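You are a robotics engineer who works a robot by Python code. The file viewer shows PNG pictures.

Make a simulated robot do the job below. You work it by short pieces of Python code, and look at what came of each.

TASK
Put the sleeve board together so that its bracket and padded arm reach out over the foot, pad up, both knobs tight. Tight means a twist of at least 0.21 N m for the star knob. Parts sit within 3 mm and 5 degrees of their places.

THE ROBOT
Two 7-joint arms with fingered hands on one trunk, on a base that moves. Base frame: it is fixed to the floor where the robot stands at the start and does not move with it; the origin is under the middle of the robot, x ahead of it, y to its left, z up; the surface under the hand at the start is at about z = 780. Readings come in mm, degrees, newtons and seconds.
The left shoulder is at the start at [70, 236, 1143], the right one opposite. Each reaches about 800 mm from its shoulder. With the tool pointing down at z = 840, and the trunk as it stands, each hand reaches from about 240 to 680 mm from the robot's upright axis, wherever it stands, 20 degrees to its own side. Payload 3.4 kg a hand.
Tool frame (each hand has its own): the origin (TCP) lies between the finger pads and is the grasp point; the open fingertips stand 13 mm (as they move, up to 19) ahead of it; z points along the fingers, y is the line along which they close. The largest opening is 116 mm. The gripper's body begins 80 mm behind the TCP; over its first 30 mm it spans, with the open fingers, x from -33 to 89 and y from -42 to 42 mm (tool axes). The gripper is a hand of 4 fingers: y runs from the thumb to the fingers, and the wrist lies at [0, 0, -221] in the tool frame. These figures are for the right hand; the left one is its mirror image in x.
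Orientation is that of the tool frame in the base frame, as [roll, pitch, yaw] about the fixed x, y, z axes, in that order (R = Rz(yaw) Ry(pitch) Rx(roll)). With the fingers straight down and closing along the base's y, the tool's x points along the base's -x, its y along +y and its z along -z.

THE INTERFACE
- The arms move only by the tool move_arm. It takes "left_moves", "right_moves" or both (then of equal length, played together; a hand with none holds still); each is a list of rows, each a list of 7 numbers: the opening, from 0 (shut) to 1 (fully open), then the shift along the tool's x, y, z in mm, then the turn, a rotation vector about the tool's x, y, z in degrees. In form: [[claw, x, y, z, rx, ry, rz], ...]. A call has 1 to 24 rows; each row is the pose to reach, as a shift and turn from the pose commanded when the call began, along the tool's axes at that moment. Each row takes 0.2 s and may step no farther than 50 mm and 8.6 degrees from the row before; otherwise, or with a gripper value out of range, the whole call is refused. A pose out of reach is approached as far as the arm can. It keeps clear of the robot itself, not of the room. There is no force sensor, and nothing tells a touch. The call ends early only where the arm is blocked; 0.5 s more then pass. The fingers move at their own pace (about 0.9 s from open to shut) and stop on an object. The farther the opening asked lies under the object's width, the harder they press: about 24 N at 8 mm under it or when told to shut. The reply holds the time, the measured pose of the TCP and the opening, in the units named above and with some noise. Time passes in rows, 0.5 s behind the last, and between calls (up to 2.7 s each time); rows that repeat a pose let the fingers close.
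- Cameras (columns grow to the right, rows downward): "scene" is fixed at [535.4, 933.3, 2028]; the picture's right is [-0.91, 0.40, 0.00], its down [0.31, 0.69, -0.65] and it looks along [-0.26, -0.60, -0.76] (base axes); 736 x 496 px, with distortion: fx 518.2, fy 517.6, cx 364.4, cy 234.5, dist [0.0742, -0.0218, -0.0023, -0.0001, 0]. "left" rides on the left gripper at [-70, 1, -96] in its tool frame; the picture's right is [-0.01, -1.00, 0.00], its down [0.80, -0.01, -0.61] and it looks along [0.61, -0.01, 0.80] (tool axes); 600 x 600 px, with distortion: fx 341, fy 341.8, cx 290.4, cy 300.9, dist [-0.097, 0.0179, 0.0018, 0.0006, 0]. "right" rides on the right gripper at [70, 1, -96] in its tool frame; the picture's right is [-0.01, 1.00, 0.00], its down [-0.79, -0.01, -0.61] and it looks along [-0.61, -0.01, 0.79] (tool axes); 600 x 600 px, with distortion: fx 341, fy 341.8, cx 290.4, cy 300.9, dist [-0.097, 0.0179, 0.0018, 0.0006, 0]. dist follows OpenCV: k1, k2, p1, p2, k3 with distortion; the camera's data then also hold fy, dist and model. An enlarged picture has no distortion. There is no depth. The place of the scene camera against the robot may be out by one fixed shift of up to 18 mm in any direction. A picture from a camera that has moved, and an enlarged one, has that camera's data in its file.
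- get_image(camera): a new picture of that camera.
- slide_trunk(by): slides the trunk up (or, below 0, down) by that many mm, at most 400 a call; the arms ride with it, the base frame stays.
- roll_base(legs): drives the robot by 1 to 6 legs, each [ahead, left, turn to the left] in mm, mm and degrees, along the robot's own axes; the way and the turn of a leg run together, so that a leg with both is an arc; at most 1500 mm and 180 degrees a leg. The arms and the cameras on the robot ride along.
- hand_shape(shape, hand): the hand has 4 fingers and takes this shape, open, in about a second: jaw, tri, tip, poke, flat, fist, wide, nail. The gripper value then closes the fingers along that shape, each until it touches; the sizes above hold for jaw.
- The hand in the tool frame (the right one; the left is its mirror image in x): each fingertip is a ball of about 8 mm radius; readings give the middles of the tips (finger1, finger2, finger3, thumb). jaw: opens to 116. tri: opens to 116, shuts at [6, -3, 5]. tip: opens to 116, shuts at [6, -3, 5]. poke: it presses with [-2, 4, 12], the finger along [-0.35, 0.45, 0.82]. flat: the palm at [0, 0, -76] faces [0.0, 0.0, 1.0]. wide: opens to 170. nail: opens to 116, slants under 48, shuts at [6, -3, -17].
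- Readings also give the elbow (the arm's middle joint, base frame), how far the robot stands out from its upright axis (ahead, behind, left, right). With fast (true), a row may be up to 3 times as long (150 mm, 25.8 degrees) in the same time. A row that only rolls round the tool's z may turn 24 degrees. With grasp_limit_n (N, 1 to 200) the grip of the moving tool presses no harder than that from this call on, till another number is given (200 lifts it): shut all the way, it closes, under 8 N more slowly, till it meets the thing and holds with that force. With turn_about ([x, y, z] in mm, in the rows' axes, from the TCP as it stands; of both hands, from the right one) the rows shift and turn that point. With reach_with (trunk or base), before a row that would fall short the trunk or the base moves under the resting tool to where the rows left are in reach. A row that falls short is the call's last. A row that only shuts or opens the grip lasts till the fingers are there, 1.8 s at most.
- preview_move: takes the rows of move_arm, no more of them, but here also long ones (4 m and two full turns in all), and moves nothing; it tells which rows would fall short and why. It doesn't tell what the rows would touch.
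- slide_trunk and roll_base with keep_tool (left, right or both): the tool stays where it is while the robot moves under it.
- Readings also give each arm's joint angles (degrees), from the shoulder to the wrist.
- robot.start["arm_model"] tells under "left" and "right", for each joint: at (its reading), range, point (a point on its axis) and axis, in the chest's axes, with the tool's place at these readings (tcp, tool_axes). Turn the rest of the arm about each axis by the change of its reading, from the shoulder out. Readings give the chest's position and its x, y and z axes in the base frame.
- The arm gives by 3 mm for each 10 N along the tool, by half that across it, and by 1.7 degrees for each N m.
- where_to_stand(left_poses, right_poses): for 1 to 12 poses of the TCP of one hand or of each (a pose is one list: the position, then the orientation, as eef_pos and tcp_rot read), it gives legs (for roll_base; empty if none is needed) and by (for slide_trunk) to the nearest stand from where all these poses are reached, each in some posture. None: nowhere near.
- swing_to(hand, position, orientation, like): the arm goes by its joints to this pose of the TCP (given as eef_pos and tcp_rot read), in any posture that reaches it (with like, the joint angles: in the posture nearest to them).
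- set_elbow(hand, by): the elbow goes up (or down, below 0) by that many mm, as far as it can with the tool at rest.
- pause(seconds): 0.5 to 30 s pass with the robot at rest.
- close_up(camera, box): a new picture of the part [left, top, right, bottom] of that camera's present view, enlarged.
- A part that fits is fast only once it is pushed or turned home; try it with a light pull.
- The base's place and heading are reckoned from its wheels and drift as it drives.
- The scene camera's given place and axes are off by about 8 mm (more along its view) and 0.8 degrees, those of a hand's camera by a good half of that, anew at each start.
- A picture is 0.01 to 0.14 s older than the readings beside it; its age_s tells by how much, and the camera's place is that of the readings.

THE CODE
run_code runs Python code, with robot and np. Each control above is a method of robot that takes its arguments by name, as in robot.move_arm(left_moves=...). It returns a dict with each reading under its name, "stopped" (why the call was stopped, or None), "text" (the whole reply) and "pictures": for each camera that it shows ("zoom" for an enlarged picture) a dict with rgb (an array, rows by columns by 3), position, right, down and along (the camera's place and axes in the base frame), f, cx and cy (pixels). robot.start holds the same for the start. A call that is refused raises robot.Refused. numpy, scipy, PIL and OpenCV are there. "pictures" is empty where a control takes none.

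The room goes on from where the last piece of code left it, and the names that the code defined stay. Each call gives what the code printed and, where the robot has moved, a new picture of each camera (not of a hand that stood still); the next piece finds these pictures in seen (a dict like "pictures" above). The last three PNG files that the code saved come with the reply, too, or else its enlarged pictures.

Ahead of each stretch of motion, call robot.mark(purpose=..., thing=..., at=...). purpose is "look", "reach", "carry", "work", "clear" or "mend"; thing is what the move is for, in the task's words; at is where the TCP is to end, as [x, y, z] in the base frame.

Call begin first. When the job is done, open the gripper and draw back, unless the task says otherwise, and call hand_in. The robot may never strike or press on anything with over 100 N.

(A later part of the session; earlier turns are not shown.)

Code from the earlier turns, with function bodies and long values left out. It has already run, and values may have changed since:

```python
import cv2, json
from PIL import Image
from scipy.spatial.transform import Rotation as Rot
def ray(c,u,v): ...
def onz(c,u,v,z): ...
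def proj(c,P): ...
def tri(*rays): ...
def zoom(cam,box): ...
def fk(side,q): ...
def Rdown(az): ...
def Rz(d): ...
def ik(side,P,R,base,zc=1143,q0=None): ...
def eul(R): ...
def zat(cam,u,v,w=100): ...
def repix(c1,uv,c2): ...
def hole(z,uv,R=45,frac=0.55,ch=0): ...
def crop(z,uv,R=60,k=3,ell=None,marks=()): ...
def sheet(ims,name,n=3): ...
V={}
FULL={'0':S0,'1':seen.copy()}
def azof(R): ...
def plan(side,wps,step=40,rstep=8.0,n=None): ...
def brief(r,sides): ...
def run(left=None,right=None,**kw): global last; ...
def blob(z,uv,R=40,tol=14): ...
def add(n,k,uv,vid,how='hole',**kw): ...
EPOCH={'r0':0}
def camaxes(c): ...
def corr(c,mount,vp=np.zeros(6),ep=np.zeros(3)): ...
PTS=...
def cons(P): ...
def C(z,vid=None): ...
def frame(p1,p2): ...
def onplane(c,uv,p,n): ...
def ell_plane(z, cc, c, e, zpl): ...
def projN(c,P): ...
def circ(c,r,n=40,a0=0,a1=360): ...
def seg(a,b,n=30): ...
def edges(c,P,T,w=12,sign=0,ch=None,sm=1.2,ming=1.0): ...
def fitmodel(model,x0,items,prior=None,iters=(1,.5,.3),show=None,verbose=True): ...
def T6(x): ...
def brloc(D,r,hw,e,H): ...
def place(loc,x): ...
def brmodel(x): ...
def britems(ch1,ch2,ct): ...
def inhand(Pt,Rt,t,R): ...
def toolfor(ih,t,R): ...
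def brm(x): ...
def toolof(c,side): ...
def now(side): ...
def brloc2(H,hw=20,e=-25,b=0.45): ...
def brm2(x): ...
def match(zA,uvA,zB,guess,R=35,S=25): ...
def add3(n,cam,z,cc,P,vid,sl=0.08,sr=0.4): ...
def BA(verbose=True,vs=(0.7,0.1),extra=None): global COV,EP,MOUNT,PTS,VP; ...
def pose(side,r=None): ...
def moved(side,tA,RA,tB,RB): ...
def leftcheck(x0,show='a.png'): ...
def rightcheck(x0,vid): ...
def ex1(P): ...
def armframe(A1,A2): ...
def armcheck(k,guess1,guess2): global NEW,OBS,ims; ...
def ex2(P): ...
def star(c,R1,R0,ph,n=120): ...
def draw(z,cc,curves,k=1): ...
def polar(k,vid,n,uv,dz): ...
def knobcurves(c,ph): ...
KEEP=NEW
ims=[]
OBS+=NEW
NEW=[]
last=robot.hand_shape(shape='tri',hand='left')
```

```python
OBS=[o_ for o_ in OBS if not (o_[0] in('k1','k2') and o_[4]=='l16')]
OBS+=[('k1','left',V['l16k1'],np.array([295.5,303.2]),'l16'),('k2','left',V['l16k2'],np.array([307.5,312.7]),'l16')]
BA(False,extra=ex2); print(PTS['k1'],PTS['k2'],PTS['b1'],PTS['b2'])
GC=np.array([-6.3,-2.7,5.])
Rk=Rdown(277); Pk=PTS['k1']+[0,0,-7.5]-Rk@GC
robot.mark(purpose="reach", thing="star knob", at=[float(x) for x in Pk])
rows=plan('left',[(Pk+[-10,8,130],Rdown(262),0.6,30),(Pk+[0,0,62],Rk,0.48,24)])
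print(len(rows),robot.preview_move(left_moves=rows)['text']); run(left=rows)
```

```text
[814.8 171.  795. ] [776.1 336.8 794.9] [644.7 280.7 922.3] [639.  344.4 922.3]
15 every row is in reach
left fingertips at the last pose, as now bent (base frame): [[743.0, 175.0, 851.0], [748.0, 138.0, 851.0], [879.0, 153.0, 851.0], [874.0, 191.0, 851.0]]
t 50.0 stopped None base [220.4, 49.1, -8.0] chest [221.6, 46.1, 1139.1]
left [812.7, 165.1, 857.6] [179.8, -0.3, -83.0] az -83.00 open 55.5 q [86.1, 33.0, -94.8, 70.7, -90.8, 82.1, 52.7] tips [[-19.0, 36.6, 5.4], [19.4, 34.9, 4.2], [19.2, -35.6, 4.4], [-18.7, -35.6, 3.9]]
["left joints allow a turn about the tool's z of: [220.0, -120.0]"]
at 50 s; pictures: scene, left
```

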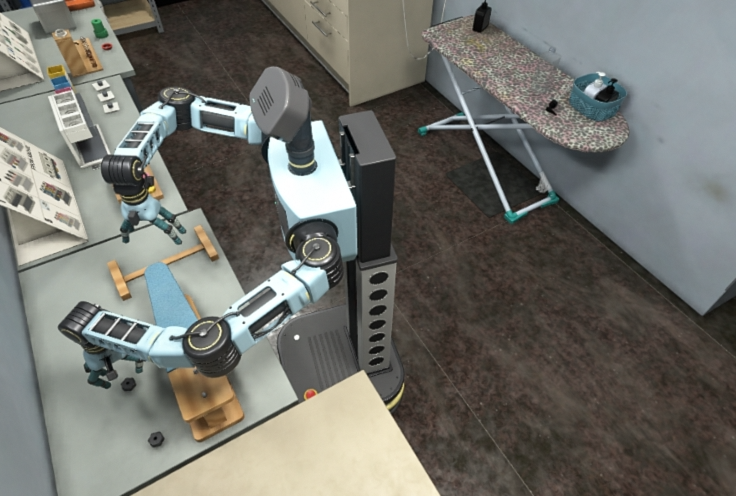

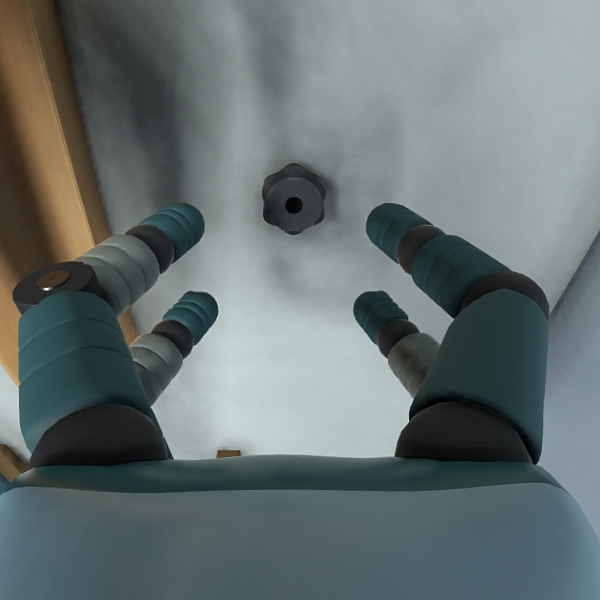

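```python
print(last['text'])
print(robot.preview_move(left_moves=[[0.25,0,0,0,0,0,0]])['text'])
print([k for k in dir(robot) if not k.startswith('_')])
print(robot.hand_shape.__doc__)
```

```text
time: 50.0
left_eef_pos: [812.7, 165.1, 857.6]
left_tcp_rot: [179.8, -0.3, -83.0]
left_opening: 55.5
left_shape: tri
left_fingertips: [[-19.0, 36.6, 5.4], [19.4, 34.9, 4.2], [19.2, -35.6, 4.4], [-18.7, -35.6, 3.9]]
left_joint angles: [86.1, 33.0, -94.8, 70.7, -90.8, 82.1, 52.7]
left_elbow: [579.8, 360.6, 1120.0]
right_eef_pos: [647.3, -90.7, 1008.9]
right_tcp_rot: [180.0, 0.0, -116.9]
right_opening: 114.8
right_shape: jaw
right_fingertips: [[18.6, 65.4, 4.9], [-19.1, 66.0, 4.1], [-18.9, -65.8, 5.1], [18.0, -65.1, 4.5]]
right_joint angles: [98.9, 30.8, -84.2, 100.6, -80.5, 98.6, 90.0]
right_elbow: [484.9, -342.9, 1179.7]
left joints allow a turn about the tool's z of: [220.0, -120.0]
trunk travel left (down, up): [-646.0, 294.0]
robot x, y, heading: [220.4, 49.1, -8.0]
stands out: [644.0, 263.0, 429.0, 414.0]
chest position: [221.6, 46.1, 1139.1]
chest axes: [[0.9906, -0.1366, -0.0033], [0.1366, 0.9906, -0.0003], [0.0033, -0.0002, 1.0]]
every row is in reach
left fingertips at the last pose, as now bent (base frame): [[773.0, 179.0, 851.0], [779.0, 141.0, 852.0], [849.0, 150.0, 852.0], [845.0, 188.0, 852.0]]
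['Refused', 'start']
None
at 50 s; pictures: scene
```

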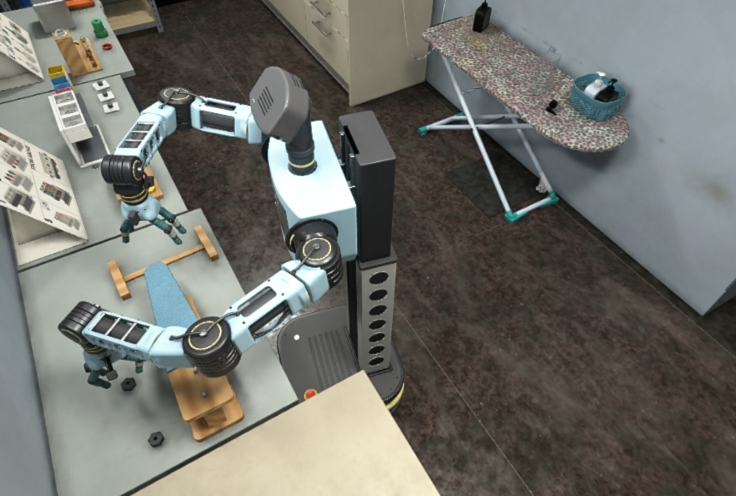

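```python
FULL['17']=seen.copy(); ims=[];NEW=[]
V['l17k']=zat('left',294,203); V['s17']=zat('scene',110,370,123); V['r17']=zat('right',275,340,150)
add('k1','l17k',(297,312),'l17',R=75); OBS+=NEW; NEW=[]
BA(False,extra=ex2); print(PTS['k1'],MOUNT['left'],VP['l17'])
Pt,Rt=pose('left'); print(Pt,eul(Rt),Rt.T@(PTS['k1']-Pt))
c=C(V['l17k'],'l17')
seen['left']['cam']='left'; cf=C(seen['left'],'l17'); im=seen['left']['rgb'].copy()
for t in last['left_fingertips']:
    Q=Pt+Rt@np.array(t); uv=proj(cf,Q); cv2.circle(im,tuple(int(round(x)) for x in uv),int(341*8/((Q-cf['position'])@cf['along'])),(255,0,0),1)
sheet([draw(V['l17k'],c,knobcurves(PTS['k1'],37.2)),im],'a.png',2); Image.fromarray(V['s17']['rgb']).save('b.png')
im=V['r17']['rgb'].copy(); cr=C(V['r17'],'r16')
for t in last['left_fingertips']:
    Q=Pt+Rt@np.array(t); uv=proj(cr,Q); cv2.circle(im,tuple(int(round(x)) for x in uv),int(cr['f']*8/((Q-cr['position'])@cr['along'])),(255,0,0),1)
Image.fromarray(im).save('c.png')
```

```text
k1 l17k [298.2 318.4] [101.1 104.   80.9]
[815.3 170.1 795.2] [ 1.5  3.7 -1.4  0.1  0.   0.5 -0. ] [ 0.1  0.3 -0.1  0.  -0.   0. ]
[812.3 164.5 856. ] [179.9553207827214, -0.09397777586222653, -83.02075801328293] [-5.3 -3.7 60.8]
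at 50 s; pictures: a.png, b.png, c.png
```

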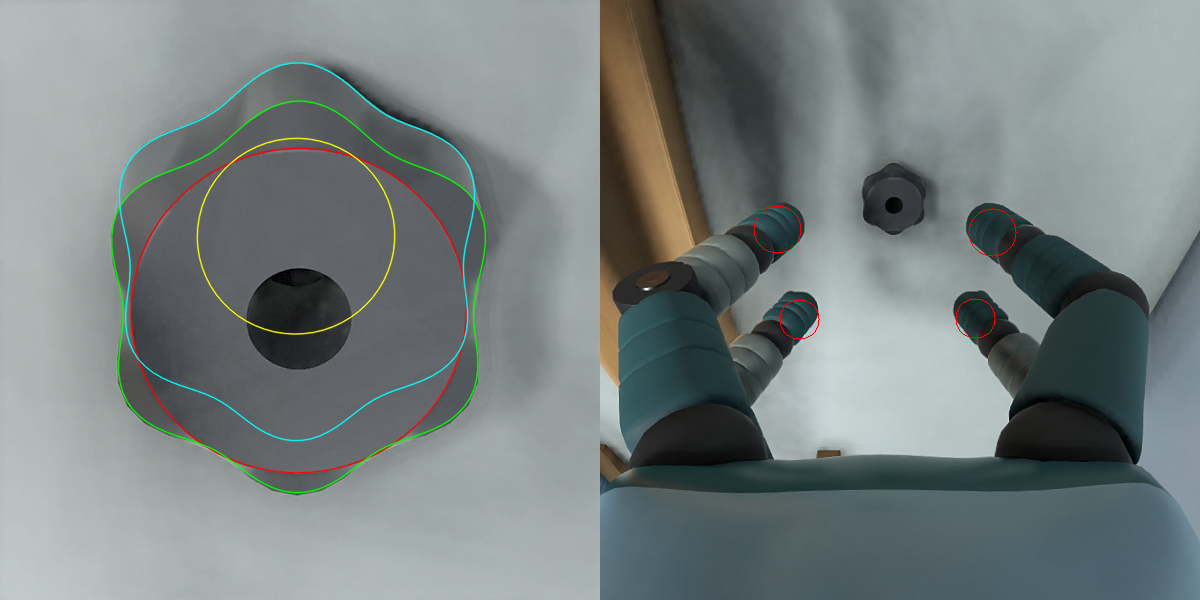

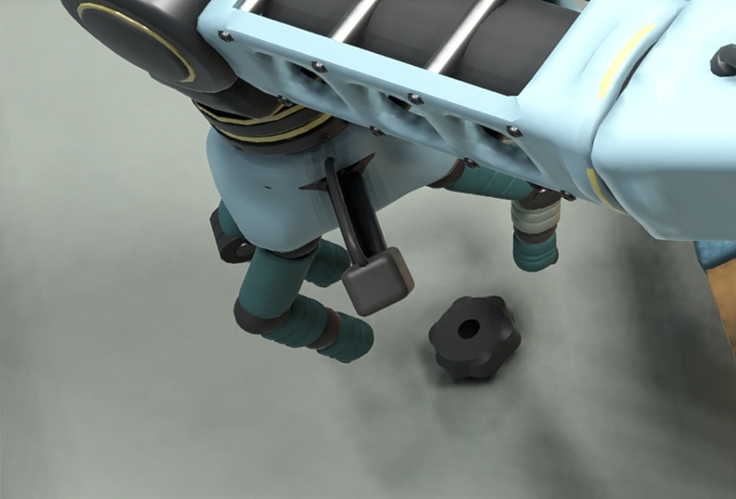

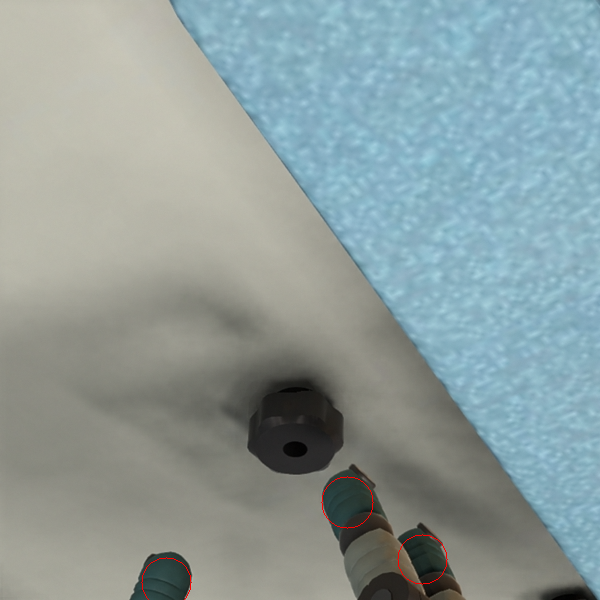

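```python
c=C(V['l17k'],'l17')
for h in (18,19,20,21): print(h,np.linalg.norm(onz(c,298,287,PTS['k1'][2]-h)[:2]-PTS['k1'][:2]))
print('hole r',np.linalg.norm(onz(c,298,268,PTS['k1'][2])[:2]-PTS['k1'][:2]))
Rk=Rdown(277.2)
run(left=plan('left',[(PTS['k1']+[0,0,42],Rk,0.32,12),(PTS['k1']+[0,0,21],Rk,0.26,11)]))
```

```text
18 4.145653079491548
19 4.525143393826397
20 4.904641600911223
21 5.284146000215443
hole r 4.289198901251928
t 51.3 stopped None base [220.4, 49.1, -8.0] chest [221.6, 46.1, 1139.1]
left [813.8, 170.4, 815.3] [-179.9, 0.3, -83.1] az -83.10 open 27.6 q [82.2, 31.8, -96.1, 67.7, -92.7, 78.0, 51.4] tips [[-19.0, 19.3, 3.1], [19.6, 20.3, 4.5], [18.3, -21.3, 3.4], [-18.5, -22.6, 4.0]]
["left joints allow a turn about the tool's z of: [220.0, -120.0]"]
at 51 s; pictures: scene, left
```

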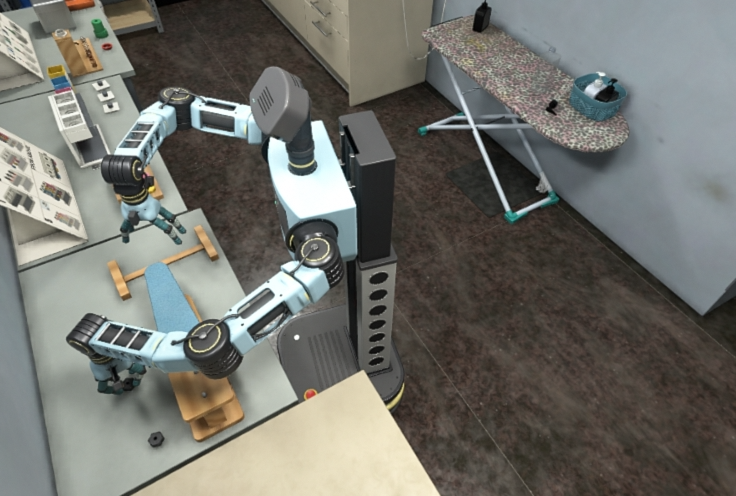

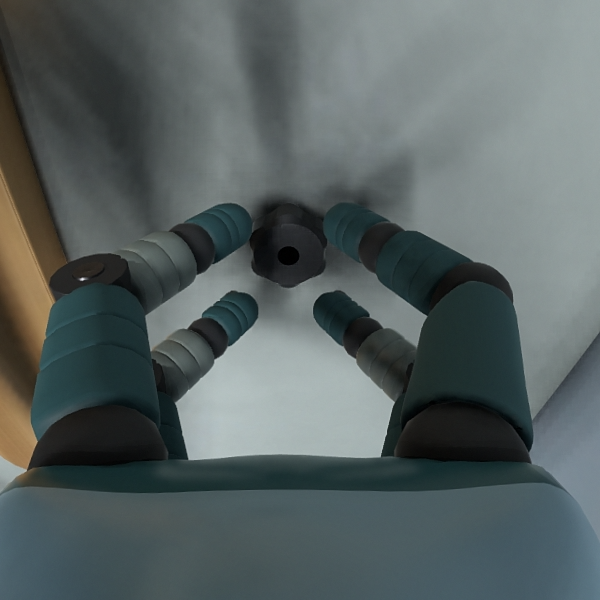

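```python
FULL['18']=seen.copy(); ims=[];NEW=[]
V['l18k']=zat('left',288,246); V['r18']=zat('right',275,375,100)
add('k1','l18k',repix(seen['left'],(288,256),V['l18k']),'l18',R=90); OBS+=NEW; NEW=[]
BA(False,extra=ex2)
with np.printoptions(precision=2):
    print(PTS['k1'],MOUNT['left'],VP['l18'])
    Pt,Rt=pose('left'); print(Pt,eul(Rt),Rt.T@(PTS['k1']-Pt-VP['l18'][:3]))
c=C(V['l18k'],'l18')
im=V['r18']['rgb'].copy(); cr=C(V['r18'],'r16')
for t in last['left_fingertips']:
    Q=Pt+Rt@np.array(t); uv=proj(cr,Q); cv2.circle(im,tuple(int(round(x)) for x in uv),int(cr['f']*8/((Q-cr['position'])@cr['along'])),(255,0,0),1)
sheet([draw(V['l18k'],c,knobcurves(PTS['k1'],37.2)),im],'a.png',2)
```

```text
k1 l18k [302.7 361.3] [113.4 129.3  89.7]
[815.72 170.23 795.2 ] [ 1.34  3.47 -1.58  0.11  0.01  0.54 -0.01] [-0.71  0.04 -0.07  0.    0.03 -0.02]
[815.76 170.14 815.71] [-179.87540811413342, 0.320863690859359, -83.11115576130027] [ 0.15 -0.63 20.44]
at 51 s; pictures: a.png
```

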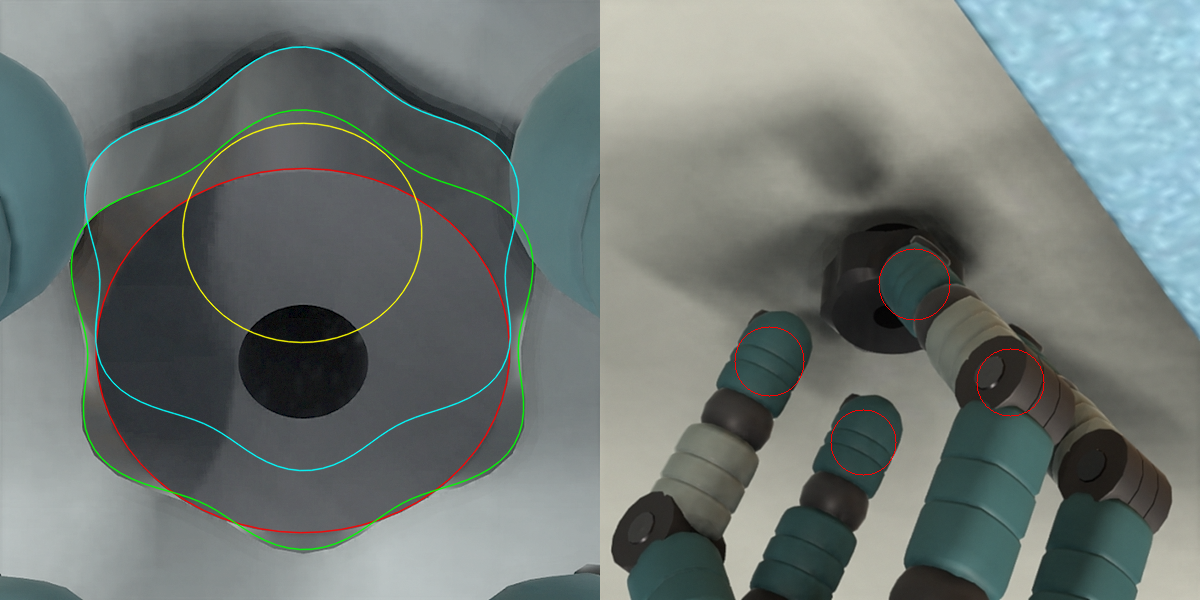

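```python
rows=plan('left',[(Pt+[0.3,0,-14],Rk,0.26,14),(Pt+[0.3,0,-21.3],None,0.26,8)])
rows+=[[0.0]+rows[-1][1:]]
run(left=rows)
```

```text
t 53.7 stopped None base [220.4, 49.1, -8.0] chest [221.7, 46.1, 1139.1]
left [814.7, 170.4, 795.5] [179.8, -0.2, -82.5] az -82.50 open 8.1 q [80.1, 30.7, -96.4, 65.2, -92.9, 75.9, 50.6] tips [[-18.9, 9.3, 3.1], [19.7, 3.2, -0.1], [18.6, -8.1, 4.1], [-20.2, -3.8, 0.1]]
["left joints allow a turn about the tool's z of: [220.0, -120.0]"]
at 54 s; pictures: scene, left
```

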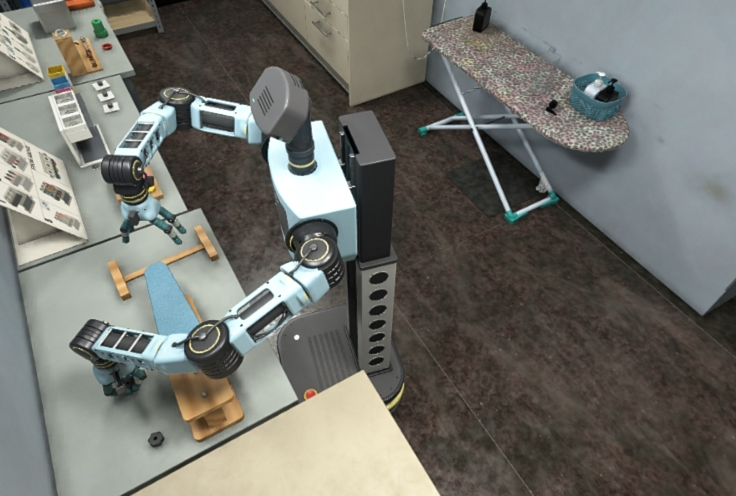

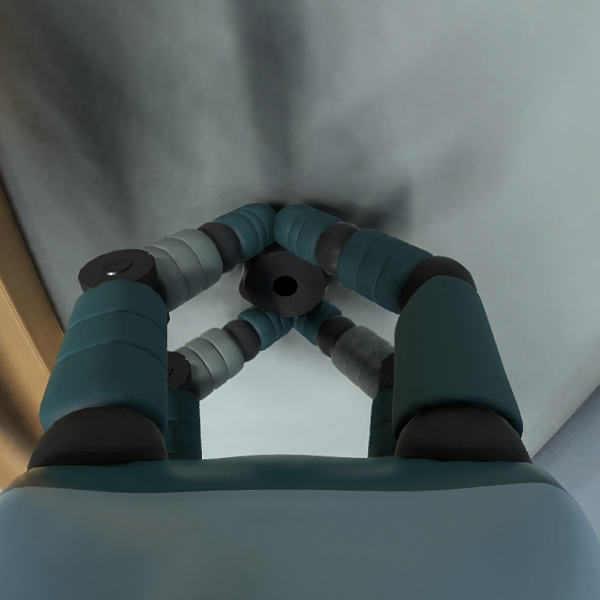

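```python
def gam(z,g=0.55): return np.clip((z['rgb']/255.)**g*255,0,255).astype(np.uint8)
V['l19k']=zat('left',285,270,150); V['r19']=zat('right',275,375,100); V['s19']=zat('scene',125,380,80); V['l19z']=zat('left',285,278,100)
sheet([gam(V['l19k']),gam(V['r19'])],'a.png',2); Image.fromarray(gam(V['s19'])).save('b.png')
c=C(V['l19z']); Image.fromarray(draw(V['l19z'],c,knobcurves(PTS['k1'],37.2))).save('c.png')
print(pose('left')[0])
```

```text
[815.  169.5 795.4]
at 54 s; pictures: a.png, b.png, c.png
```

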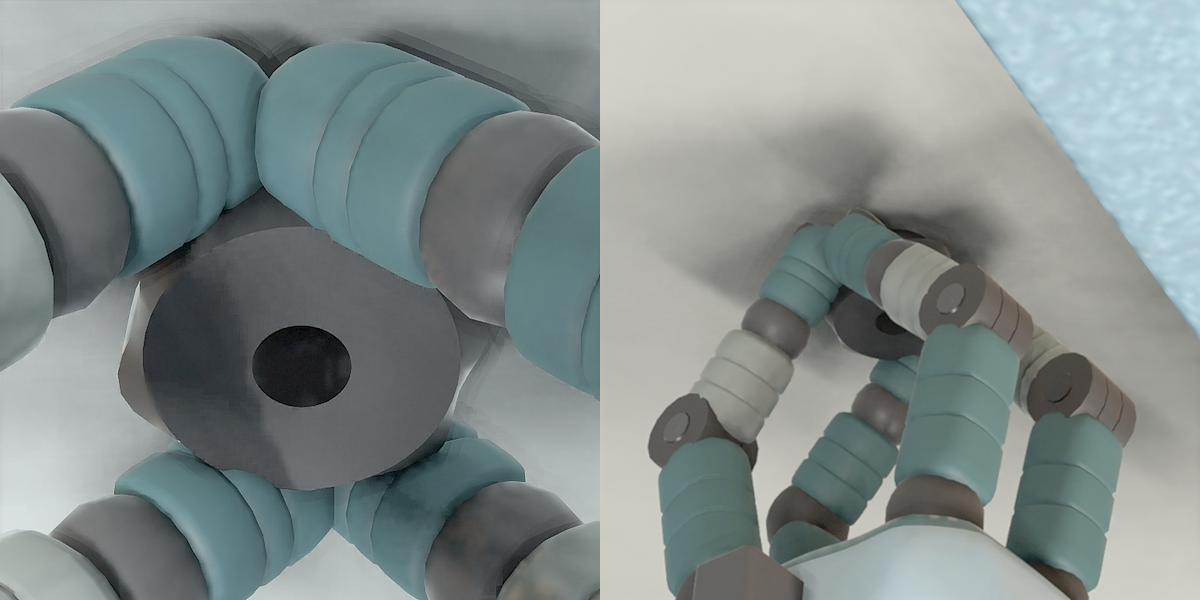

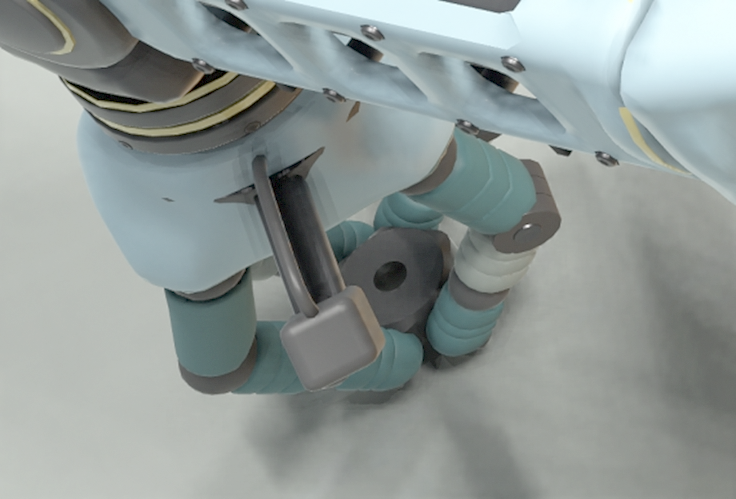

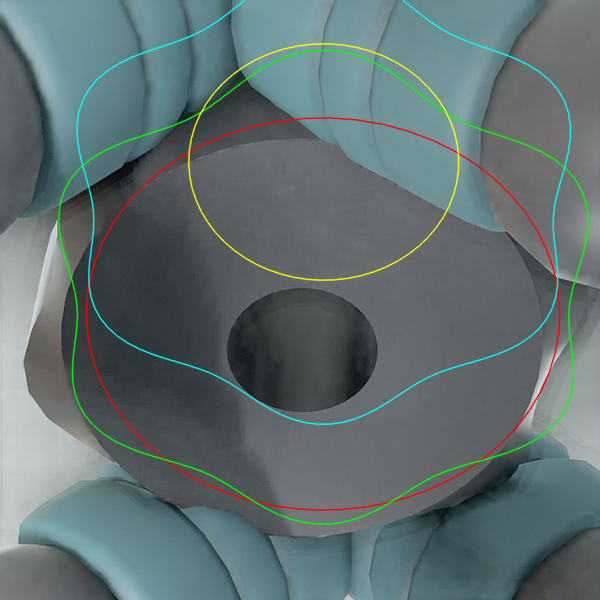

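```python
def knobmodel(x,arcs=((0,360),)):
    loc={'hole':circ((0,0,0),4.3,48),'disc':circ((0,0,0),14.0,90)}
    return place(loc,np.r_[x[:5],0])
def knobfit(c,x0,show=None,disc=True,w=25):
    c=dict(c); c['rgb']=gam(c,0.5)
    for k in [k for k in c if k.startswith('_g')]: del c[k]
    pr=lambda x: np.array([x[3]/5,x[4]/5])
    x=fitmodel(lambda x: knobmodel(np.r_[x,x0[3:5]]),x0[:3],[(c,'hole',dict(w=w,ch=[.33,.33,.33]))],iters=(1.5,1,.4,.2),verbose=False)
    x=np.r_[x,x0[3:5]]
    return fitmodel(knobmodel,x,[(c,'hole',dict(w=8,ch=[.33,.33,.33]))]+([(c,'disc',dict(w=10,ch=[.33,.33,.33],ming=0.5))] if disc else []),prior=pr,iters=(1,.6,.4,.3),show=show)
c=C(V['l18k'],'l18'); xk18=knobfit(c,np.r_[PTS['k1'],0,0],'b.png')
c=C(V['l19z']); P0=onz(c,302,350,796.5)
xk19=knobfit(c,np.r_[P0,0,0],'a.png')
Pt,Rt=pose('left')
with np.printoptions(precision=2): print(xk18,xk19,Rt.T@(xk19[:3]-Pt), tri(ray(c,302,350),ray(C(V['s19']),390,276)))
```

```text
[('hole', 48, -1.2, 0.2), ('disc', 90, 0.0, 0.8)]
[('hole', 48, -1.3, 0.2), ('disc', 83, 0.2, 0.9)]
[815.74 170.33 795.55  -0.13   0.12] [814.52 170.19 797.8   -0.53   0.21] [-0.75  0.39 -2.35] (array([814.04, 173.17, 801.12]), [0.5, 0.5])
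at 54 s; pictures: b.png, a.png
```

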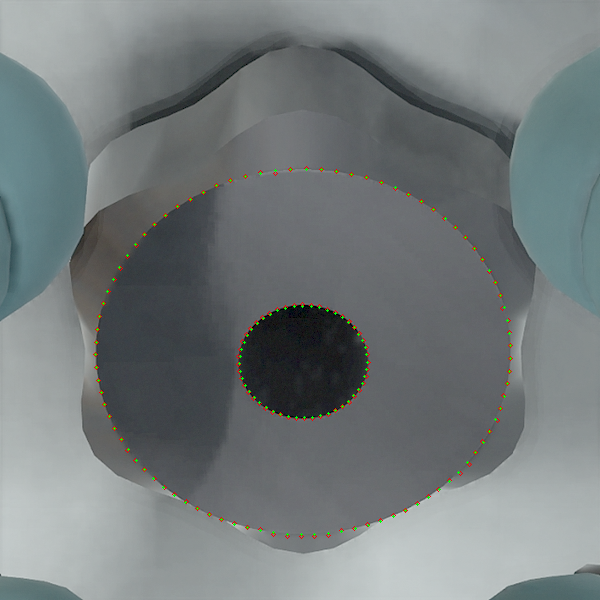

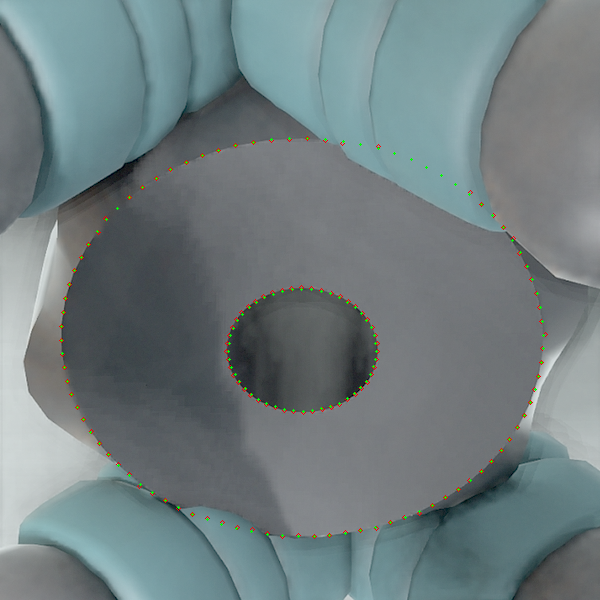

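```python
Pt,Rt=pose('left'); IHK=Rt.T@(xk19[:3]-Pt)
robot.mark(purpose="carry", thing="star knob", at=[float(PTS['b1'][0]),float(PTS['b1'][1]),934.])
B=PTS['b1']
rows=plan('left',[(Pt+[0,0,10],None,0),(Pt+[-3,3,70],Rdown(282),0,30),((775,197,965),Rdown(298),0,40),((675,262,1018),Rdown(325),0,38),(B+[0,0,92],Rdown(330),0,18)])
print(len(rows),robot.preview_move(left_moves=rows)['text']); run(left=rows)
```

```text
13 every row is in reach
left fingertips at the last pose, as now bent (base frame): [[624.0, 283.0, 1011.0], [660.0, 269.0, 1014.0], [665.0, 278.0, 1010.0], [630.0, 294.0, 1014.0]]
t 57.0 stopped None base [220.4, 49.1, -8.0] chest [221.3, 47.9, 1135.9]
left [645.5, 280.0, 1012.8] [-179.9, -0.3, -29.9] az -29.90 open 6.4 q [107.4, 73.8, -90.1, 120.4, -77.5, 101.5, 115.9] tips [[-19.0, 6.8, 3.9], [19.1, 2.3, 0.2], [18.7, -9.5, 4.3], [-20.2, -1.9, -0.6]]
["left joints allow a turn about the tool's z of: [280.0, -50.0]"]
at 57 s; pictures: scene, left
```

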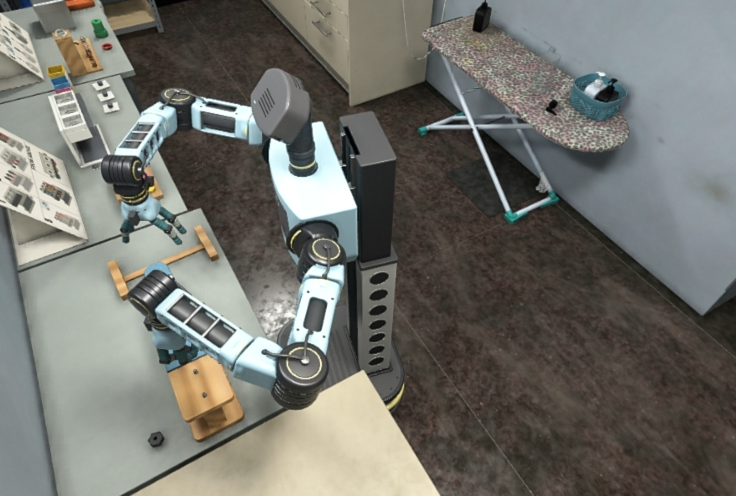

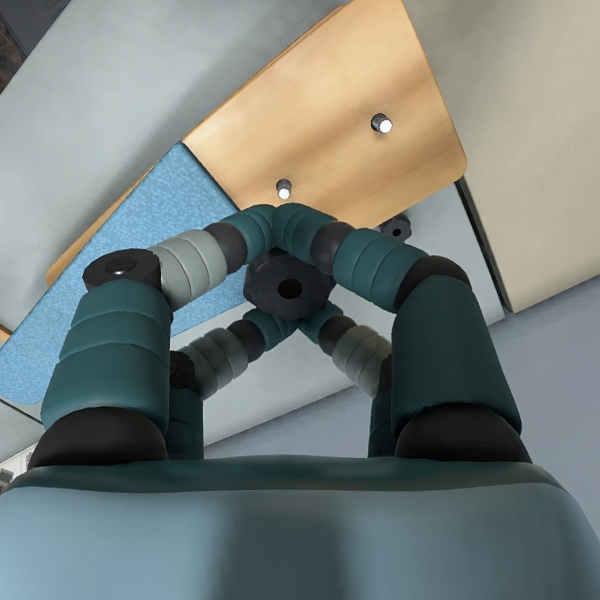

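```python
FULL['20']=seen.copy(); ims=[];NEW=[]
V['l20z']=zat('left',285,278,100); V['l20b1']=zat('left',284,185); V['l20b2']=zat('left',382,124); V['l20k2']=zat('left',396,229); V['s20']=zat('scene',195,385,123); V['l20p']=zat('left',220,170,130)
sheet([gam(V['l20z']),V['l20b1']['rgb'],V['l20b2']['rgb'],gam(V['l20k2'])],'a.png',2); Image.fromarray(V['s20']['rgb']).save('b.png')
add('b1','l20b1',repix(seen['left'],(284,193),V['l20b1']),'l20','blob',R=55,tol=30); add('b2','l20b2',repix(seen['left'],(385,126),V['l20b2']),'l20','blob',R=60,tol=30)
add('k2','l20k2',repix(seen['left'],(397,232),V['l20k2']),'l20',R=40)
sheet(ims,'c.png')
```

```text
b1 l20b1 [301.9 358.7] [58.4 59.7 99.4]
b2 l20b2 [311.  324.6] [58.9 72.4 30.9]
k2 l20k2 [296.4 326.4] [41.8 52.3 59.3]
at 57 s; pictures: a.png, b.png, c.png
```

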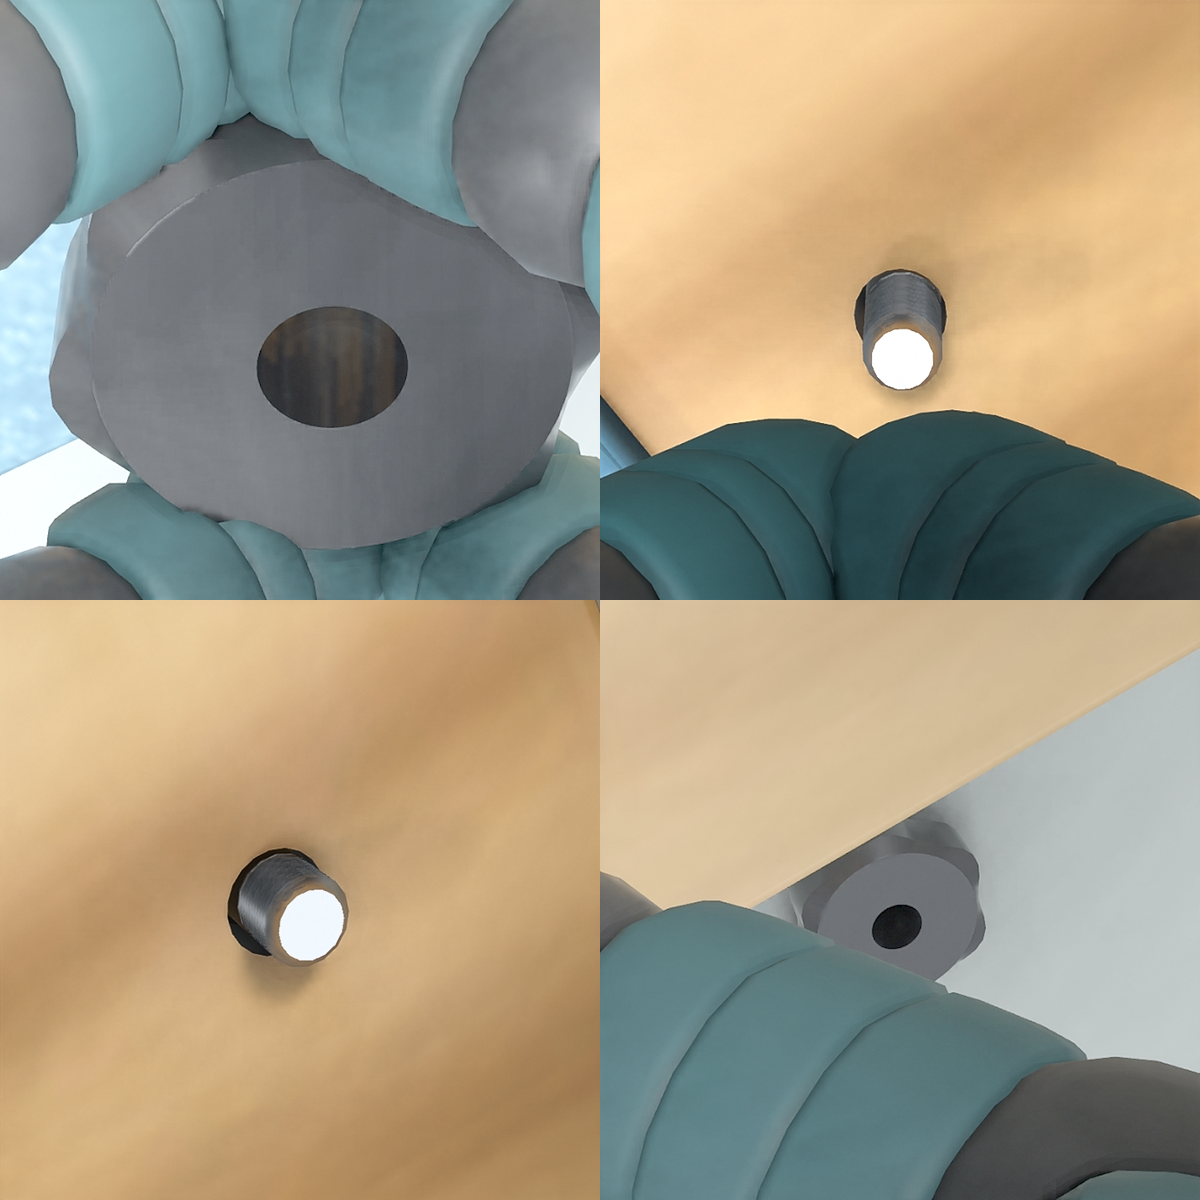

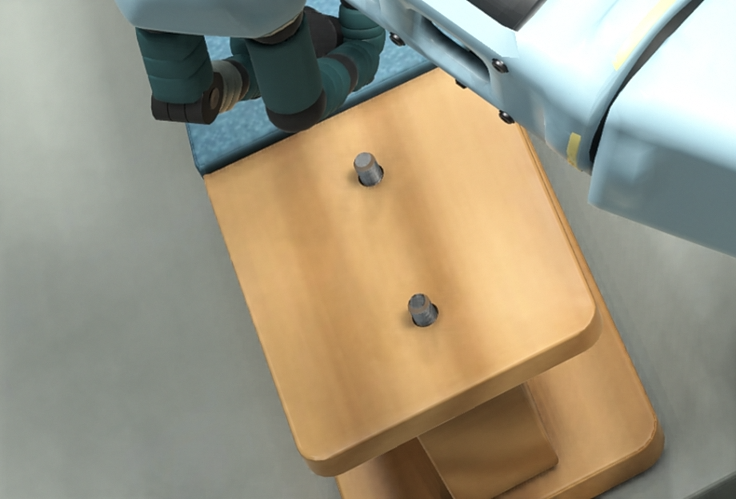

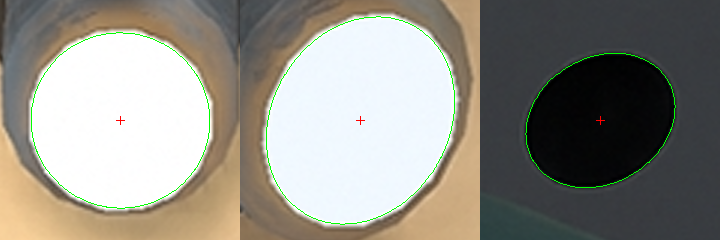

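```python
OBS+=NEW; NEW=[]; BA(False,extra=ex2)
with np.printoptions(precision=2):
    print(PTS['b1'],PTS['b2'],PTS['k2'],MOUNT['left'],VP['l20'],proj(C(V['s20']),PTS['b1']),proj(C(V['s0foot']),PTS['b1']),repix(V['s0foot'],(273.1,84.3),V['s20']))
    c=C(V['l20z'],'l20'); Pt,Rt=pose('left'); Pt=Pt+VP['l20'][:3]
    xk20=knobfit(c,np.r_[onz(c,332,367,Pt[2]+2.6),0,0],'a.png')
    print(xk20,'in hand',Rt.T@(xk20[:3]-Pt),Pt,eul(Rt))
    Rk_=Rot.from_euler('xyz',[xk20[3],xk20[4],0],degrees=True).as_matrix(); print('knob bottom - tip',xk20[:3]+Rk_@[0,0,-19]-PTS['b1'])
    cb1=C(V['l20b1'],'l20')
    for z in (-13,-13.5,-14,-14.5): print(z,[round(float(np.linalg.norm(onz(cb1,*uv,PTS['b1'][2]+z)[:2]-PTS['b1'][:2])),2) for uv in ((300,269),(255,315),(346,315))])
    cf=C(seen['left']|{'cam':'left'},'l20'); ob,Fb=frame(PTS['b2'],PTS['b1'])
    print('pad edge',[Fb.T@(onz(cf,*uv,PTS['b1'][2]-14)-PTS['b1']) for uv in ((183,143),(238,207))])
```

```text
[646.98 280.08 922.84] [641.45 343.84 922.81] [778.4  335.98 795.38] [ 1.97  3.06 -2.14  0.1  -0.02  0.59 -0.01] [-1.    0.66 -0.58  0.05  0.07  0.01] [362.7  159.28] [272.49  83.95] [363.4  159.53]
[('hole', 48, -1.4, 0.5), ('disc', 81, 0.1, 1.1)]
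[ 648.36  282.55 1016.01   -0.21    1.66] in hand [-1.04 -1.9  -3.52] [ 648.34  280.38 1012.5 ] [-179.94164768774988, -0.30980953410702516, -29.75276367979568]
knob bottom - tip [ 0.83  2.39 74.19]
-13 [4.5, 4.94, 4.44]
-13.5 [4.34, 4.97, 4.46]
-14 [4.18, 5.0, 4.48]
-14.5 [4.03, 5.04, 4.51]
pad edge [array([ 32.42, -53.68, -14.  ]), array([ 31.5 ,  -5.64, -14.  ])]
at 57 s; pictures: a.png
```

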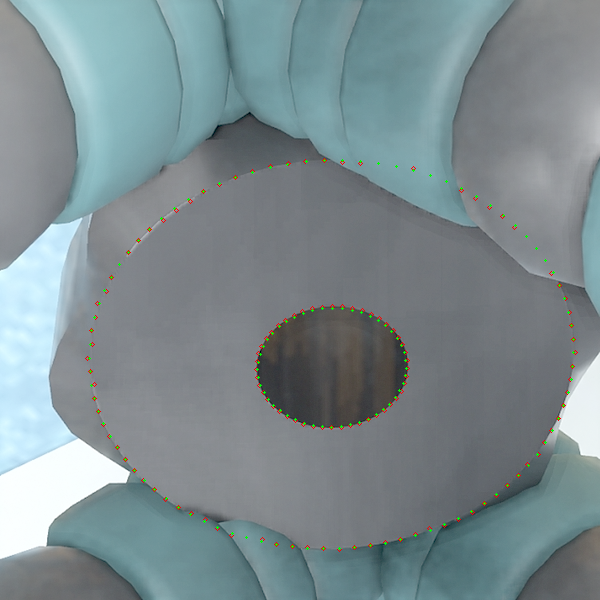

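```python
Pt,Rt=pose('left'); d=np.array([-0.83,-2.39,-70.2]); Rv=Rdown(azof(Rt))
run(left=plan('left',[(Pt+d+[0,0,12],Rv,0,20),(Pt+d,None,0,6)]))
```

```text
t 58.4 stopped None base [220.4, 49.1, -8.0] chest [221.4, 47.9, 1135.9]
left [643.8, 278.0, 943.5] [179.9, 0.2, -29.9] az -29.90 open 6.2 q [99.3, 75.6, -94.2, 123.8, -85.4, 92.7, 116.1] tips [[-18.7, 7.6, 1.8], [19.9, 1.3, 0.1], [18.7, -9.5, 4.3], [-20.2, -1.9, -0.6]]
["left joints allow a turn about the tool's z of: [280.0, -50.0]"]
at 58 s; pictures: scene, left
```

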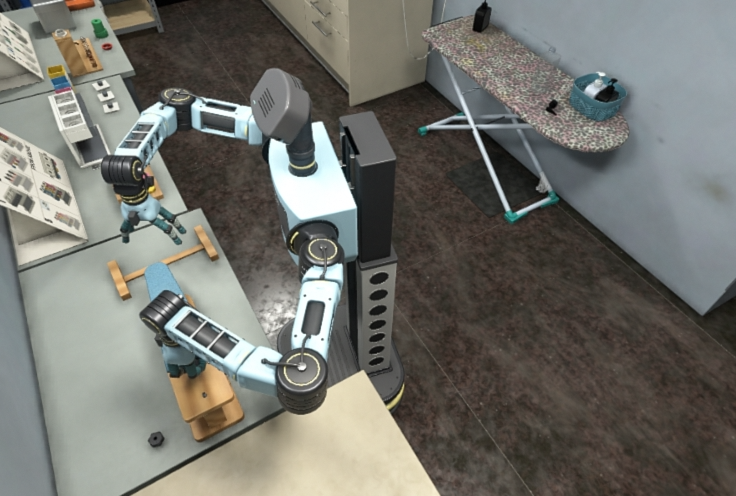

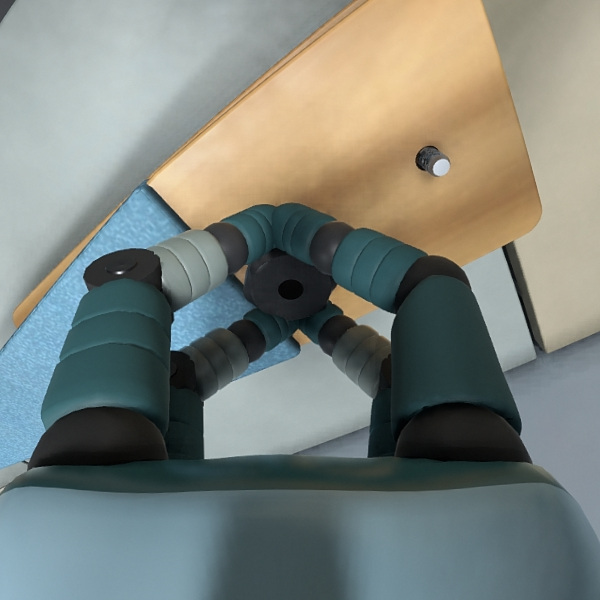

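```python
FULL['21']=seen.copy(); ims=[];NEW=[]; seen['left']['cam']='left'
V['l21z']=zat('left',285,278,100); V['l21b2']=zat('left',*proj(C(seen['left']),PTS['b2']-[0,0,5])); V['s21']=zat('scene',195,385,123)
Rp=robot.get_image(camera='right')['pictures']['right']; V['r21']=zat('right',430,455)
sheet([gam(V['l21z']),V['l21b2']['rgb'],gam(V['r21'])],'a.png',2); Image.fromarray(gam(V['s21'])).save('b.png')
print(proj(C(V['l21b2']),PTS['b2']))
```

```text
[315.3 334.4]
at 58 s; pictures: a.png, b.png
```

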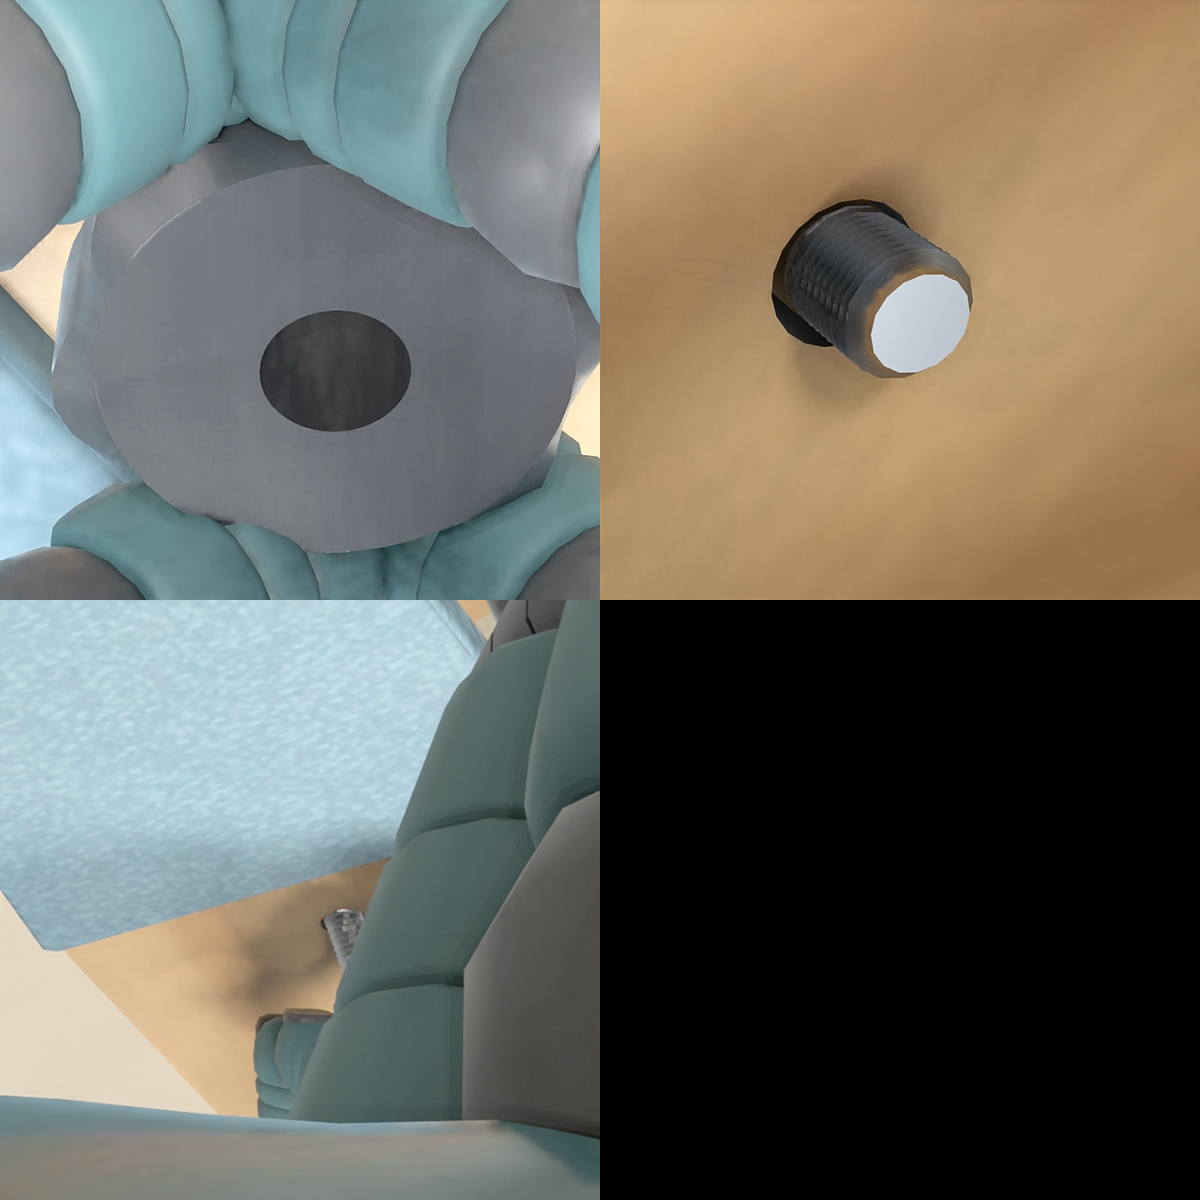

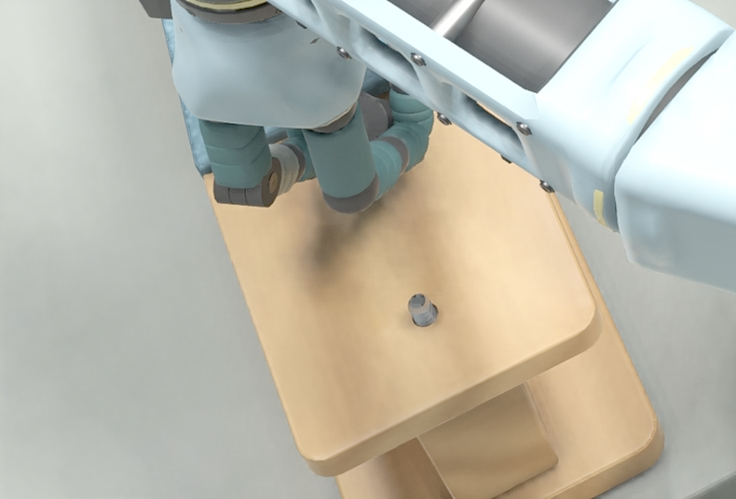

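```python
add('b2','l21b2',(321,323),'l21','blob',R=75,tol=35); OBS+=NEW; NEW=[]
BA(False,extra=ex2)
def knobstate(z,vid,uv,show='a.png'):
    c=C(z,vid); Pt,Rt=toolof(z,'left'); Pt=Pt+VP.get(vid,np.zeros(6))[:3]
    x=knobfit(c,np.r_[onz(c,*uv,Pt[2]+3),0,0],show)
    Rk_=Rot.from_euler('xyz',[x[3],x[4],0],degrees=True).as_matrix()
    with np.printoptions(precision=2): print(x,'in hand',Rt.T@(x[:3]-Pt),'tool',Pt,np.array(eul(Rt)),'\ntop - tip',x[:3]-BOLT(),'bottom - tip',x[:3]+Rk_@[0,0,-19]-BOLT())
    return x
BOLT=lambda: PTS['b1']
with np.printoptions(precision=2): print(PTS['b1'],PTS['b2'],MOUNT['left'],VP['l20'],VP['l21'])
xk21=knobstate(V['l21z'],'l21',(335,371)); sheet(ims,'b.png',1)
```

```text
b2 l21b2 [319.8 323. ] [ 82.9 109.3  44.3]
[646.83 280.12 922.83] [641.28 343.89 922.8 ] [ 1.87  3.11 -2.09  0.1  -0.02  0.58 -0.01] [-1.16  0.8  -0.58  0.06  0.07  0.01] [ 0.3  -0.26  0.07 -0.01 -0.01 -0.01]
[('hole', 48, -1.0, 0.5), ('disc', 78, 0.3, 1.2)]
[645.66 280.23 947.15  -0.93   2.3 ] in hand [-0.69 -1.99 -3.83] tool [645.25 278.15 943.32] [179.86   0.2  -29.88] 
top - tip [-1.16  0.1  24.32] bottom - tip [-1.93 -0.21  5.34]
at 58 s; pictures: a.png, b.png
```

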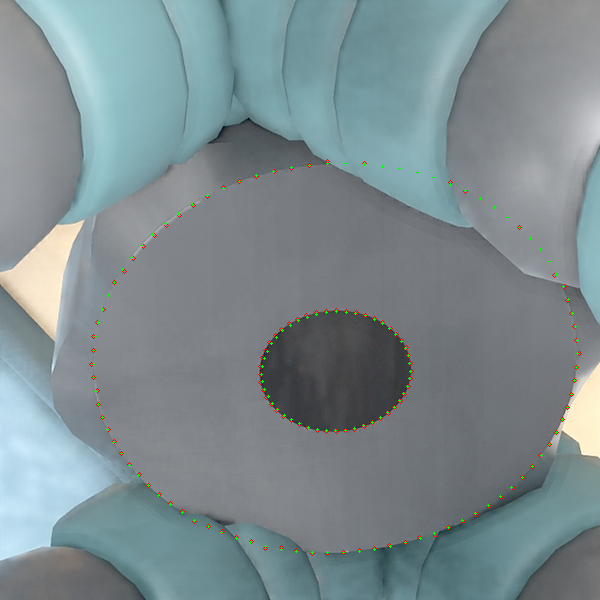

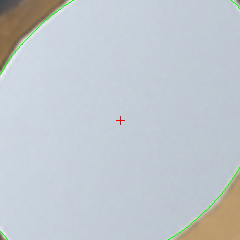

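```python
ob,Fb=frame(PTS['b2'],PTS['b1']); B1=PTS['b1'].copy(); B2=PTS['b2'].copy()
def boardloc(p):
    zt=-14.5
    return {'sL':seg((-20,p[0]+p[4]*-20,zt),(92,p[0]+p[4]*92,zt),50),'sR':seg((-20,p[1]+p[4]*-20,zt),(92,p[1]+p[4]*92,zt),50),'end':seg((p[2]+42*p[4],-42,zt),(p[2]-42*p[4],42,zt),40),
            'pad':seg((p[3]+50*p[4],-50,-13.5),(p[3]-50*p[4],50,-13.5),40),'t2':circ((0,0,0),p[5],36),'t1':circ((64,0,0),p[5],36)}
def boardmodel(p): return {k:(P@Fb.T+ob,T@Fb.T) for k,(P,T) in boardloc(p).items()}
F20=C(FULL['20']['left']|{'cam':'left'},'l20')
BP=fitmodel(boardmodel,[55,-55,-35,96,0,3],[(F20,e,dict(w=6,sm=0.6,sig=0.3)) for e in ('sL','sR','end','pad')]+[(C(V['l20b1'],'l20'),'t1',dict(w=6)),(C(V['l20b2'],'l20'),'t2',dict(w=6))],iters=(1,.6,.5),show='a.png')
with np.printoptions(precision=3): print(BP)
def locate(full,zs,vid,names=('sL','sR','end','pad'),show=None):
    """pose correction of a left view from the board; returns 6-vector as in VP"""
    c0=C(full); pos=c0['position']; M=boardmodel(BP); v0=VP.get(vid,np.zeros(6))
    def model(v):
        R=Rot.from_rotvec(np.radians(v[3:])).as_matrix()
        return {k:((P-pos-v[:3])@R+pos,T@R) for k,(P,T) in M.items()}
    v=fitmodel(model,v0,[(c0,e,dict(w=5,sm=0.6,sig=0.3,ming=4)) for e in names]+[(C(z),n,dict(w=14)) for z,n in zs],prior=lambda v:v/np.array([1.5]*3+[.15]*3),iters=(1.5,1,.6,.5),show=show)
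    VP[vid]=v
    with np.printoptions(precision=2): print('view',v)
    return v
locate(FULL['21']['left'],[(V['l21b2'],'t2')],'l21',show='b.png')
BOLT=lambda: B1
xk21=knobstate(V['l21z'],'l21',(335,371),None)
```

```text
[('sL', 48, 0.0, 1.3), ('sR', 46, 0.0, 0.3), ('end', 40, 0.0, 0.6), ('pad', 39, -0.1, 1.1), ('t1', 36, -0.0, 0.5), ('t2', 36, -0.0, 0.3)]
[ 55.538 -55.557 -34.199  95.347   0.004   2.969]
[('sL', 36, -0.0, 1.3), ('sR', 42, -0.0, 1.2), ('end', 37, 0.0, 0.3), ('pad', 26, 0.0, 0.9), ('t2', 36, 0.5, 0.3)]
view [ 1.31  1.29 -0.73 -0.58  0.22 -0.02]
[('hole', 48, -1.0, 0.5), ('disc', 77, 0.3, 1.1)]
[646.27 280.81 946.47  -1.52   2.57] in hand [-0.56 -0.95 -3.95] tool [646.27 279.7  942.53] [179.86   0.2  -29.88] 
top - tip [-0.56  0.69 23.64] bottom - tip [-1.41  0.18  4.67]
at 58 s; pictures: a.png, b.png
```

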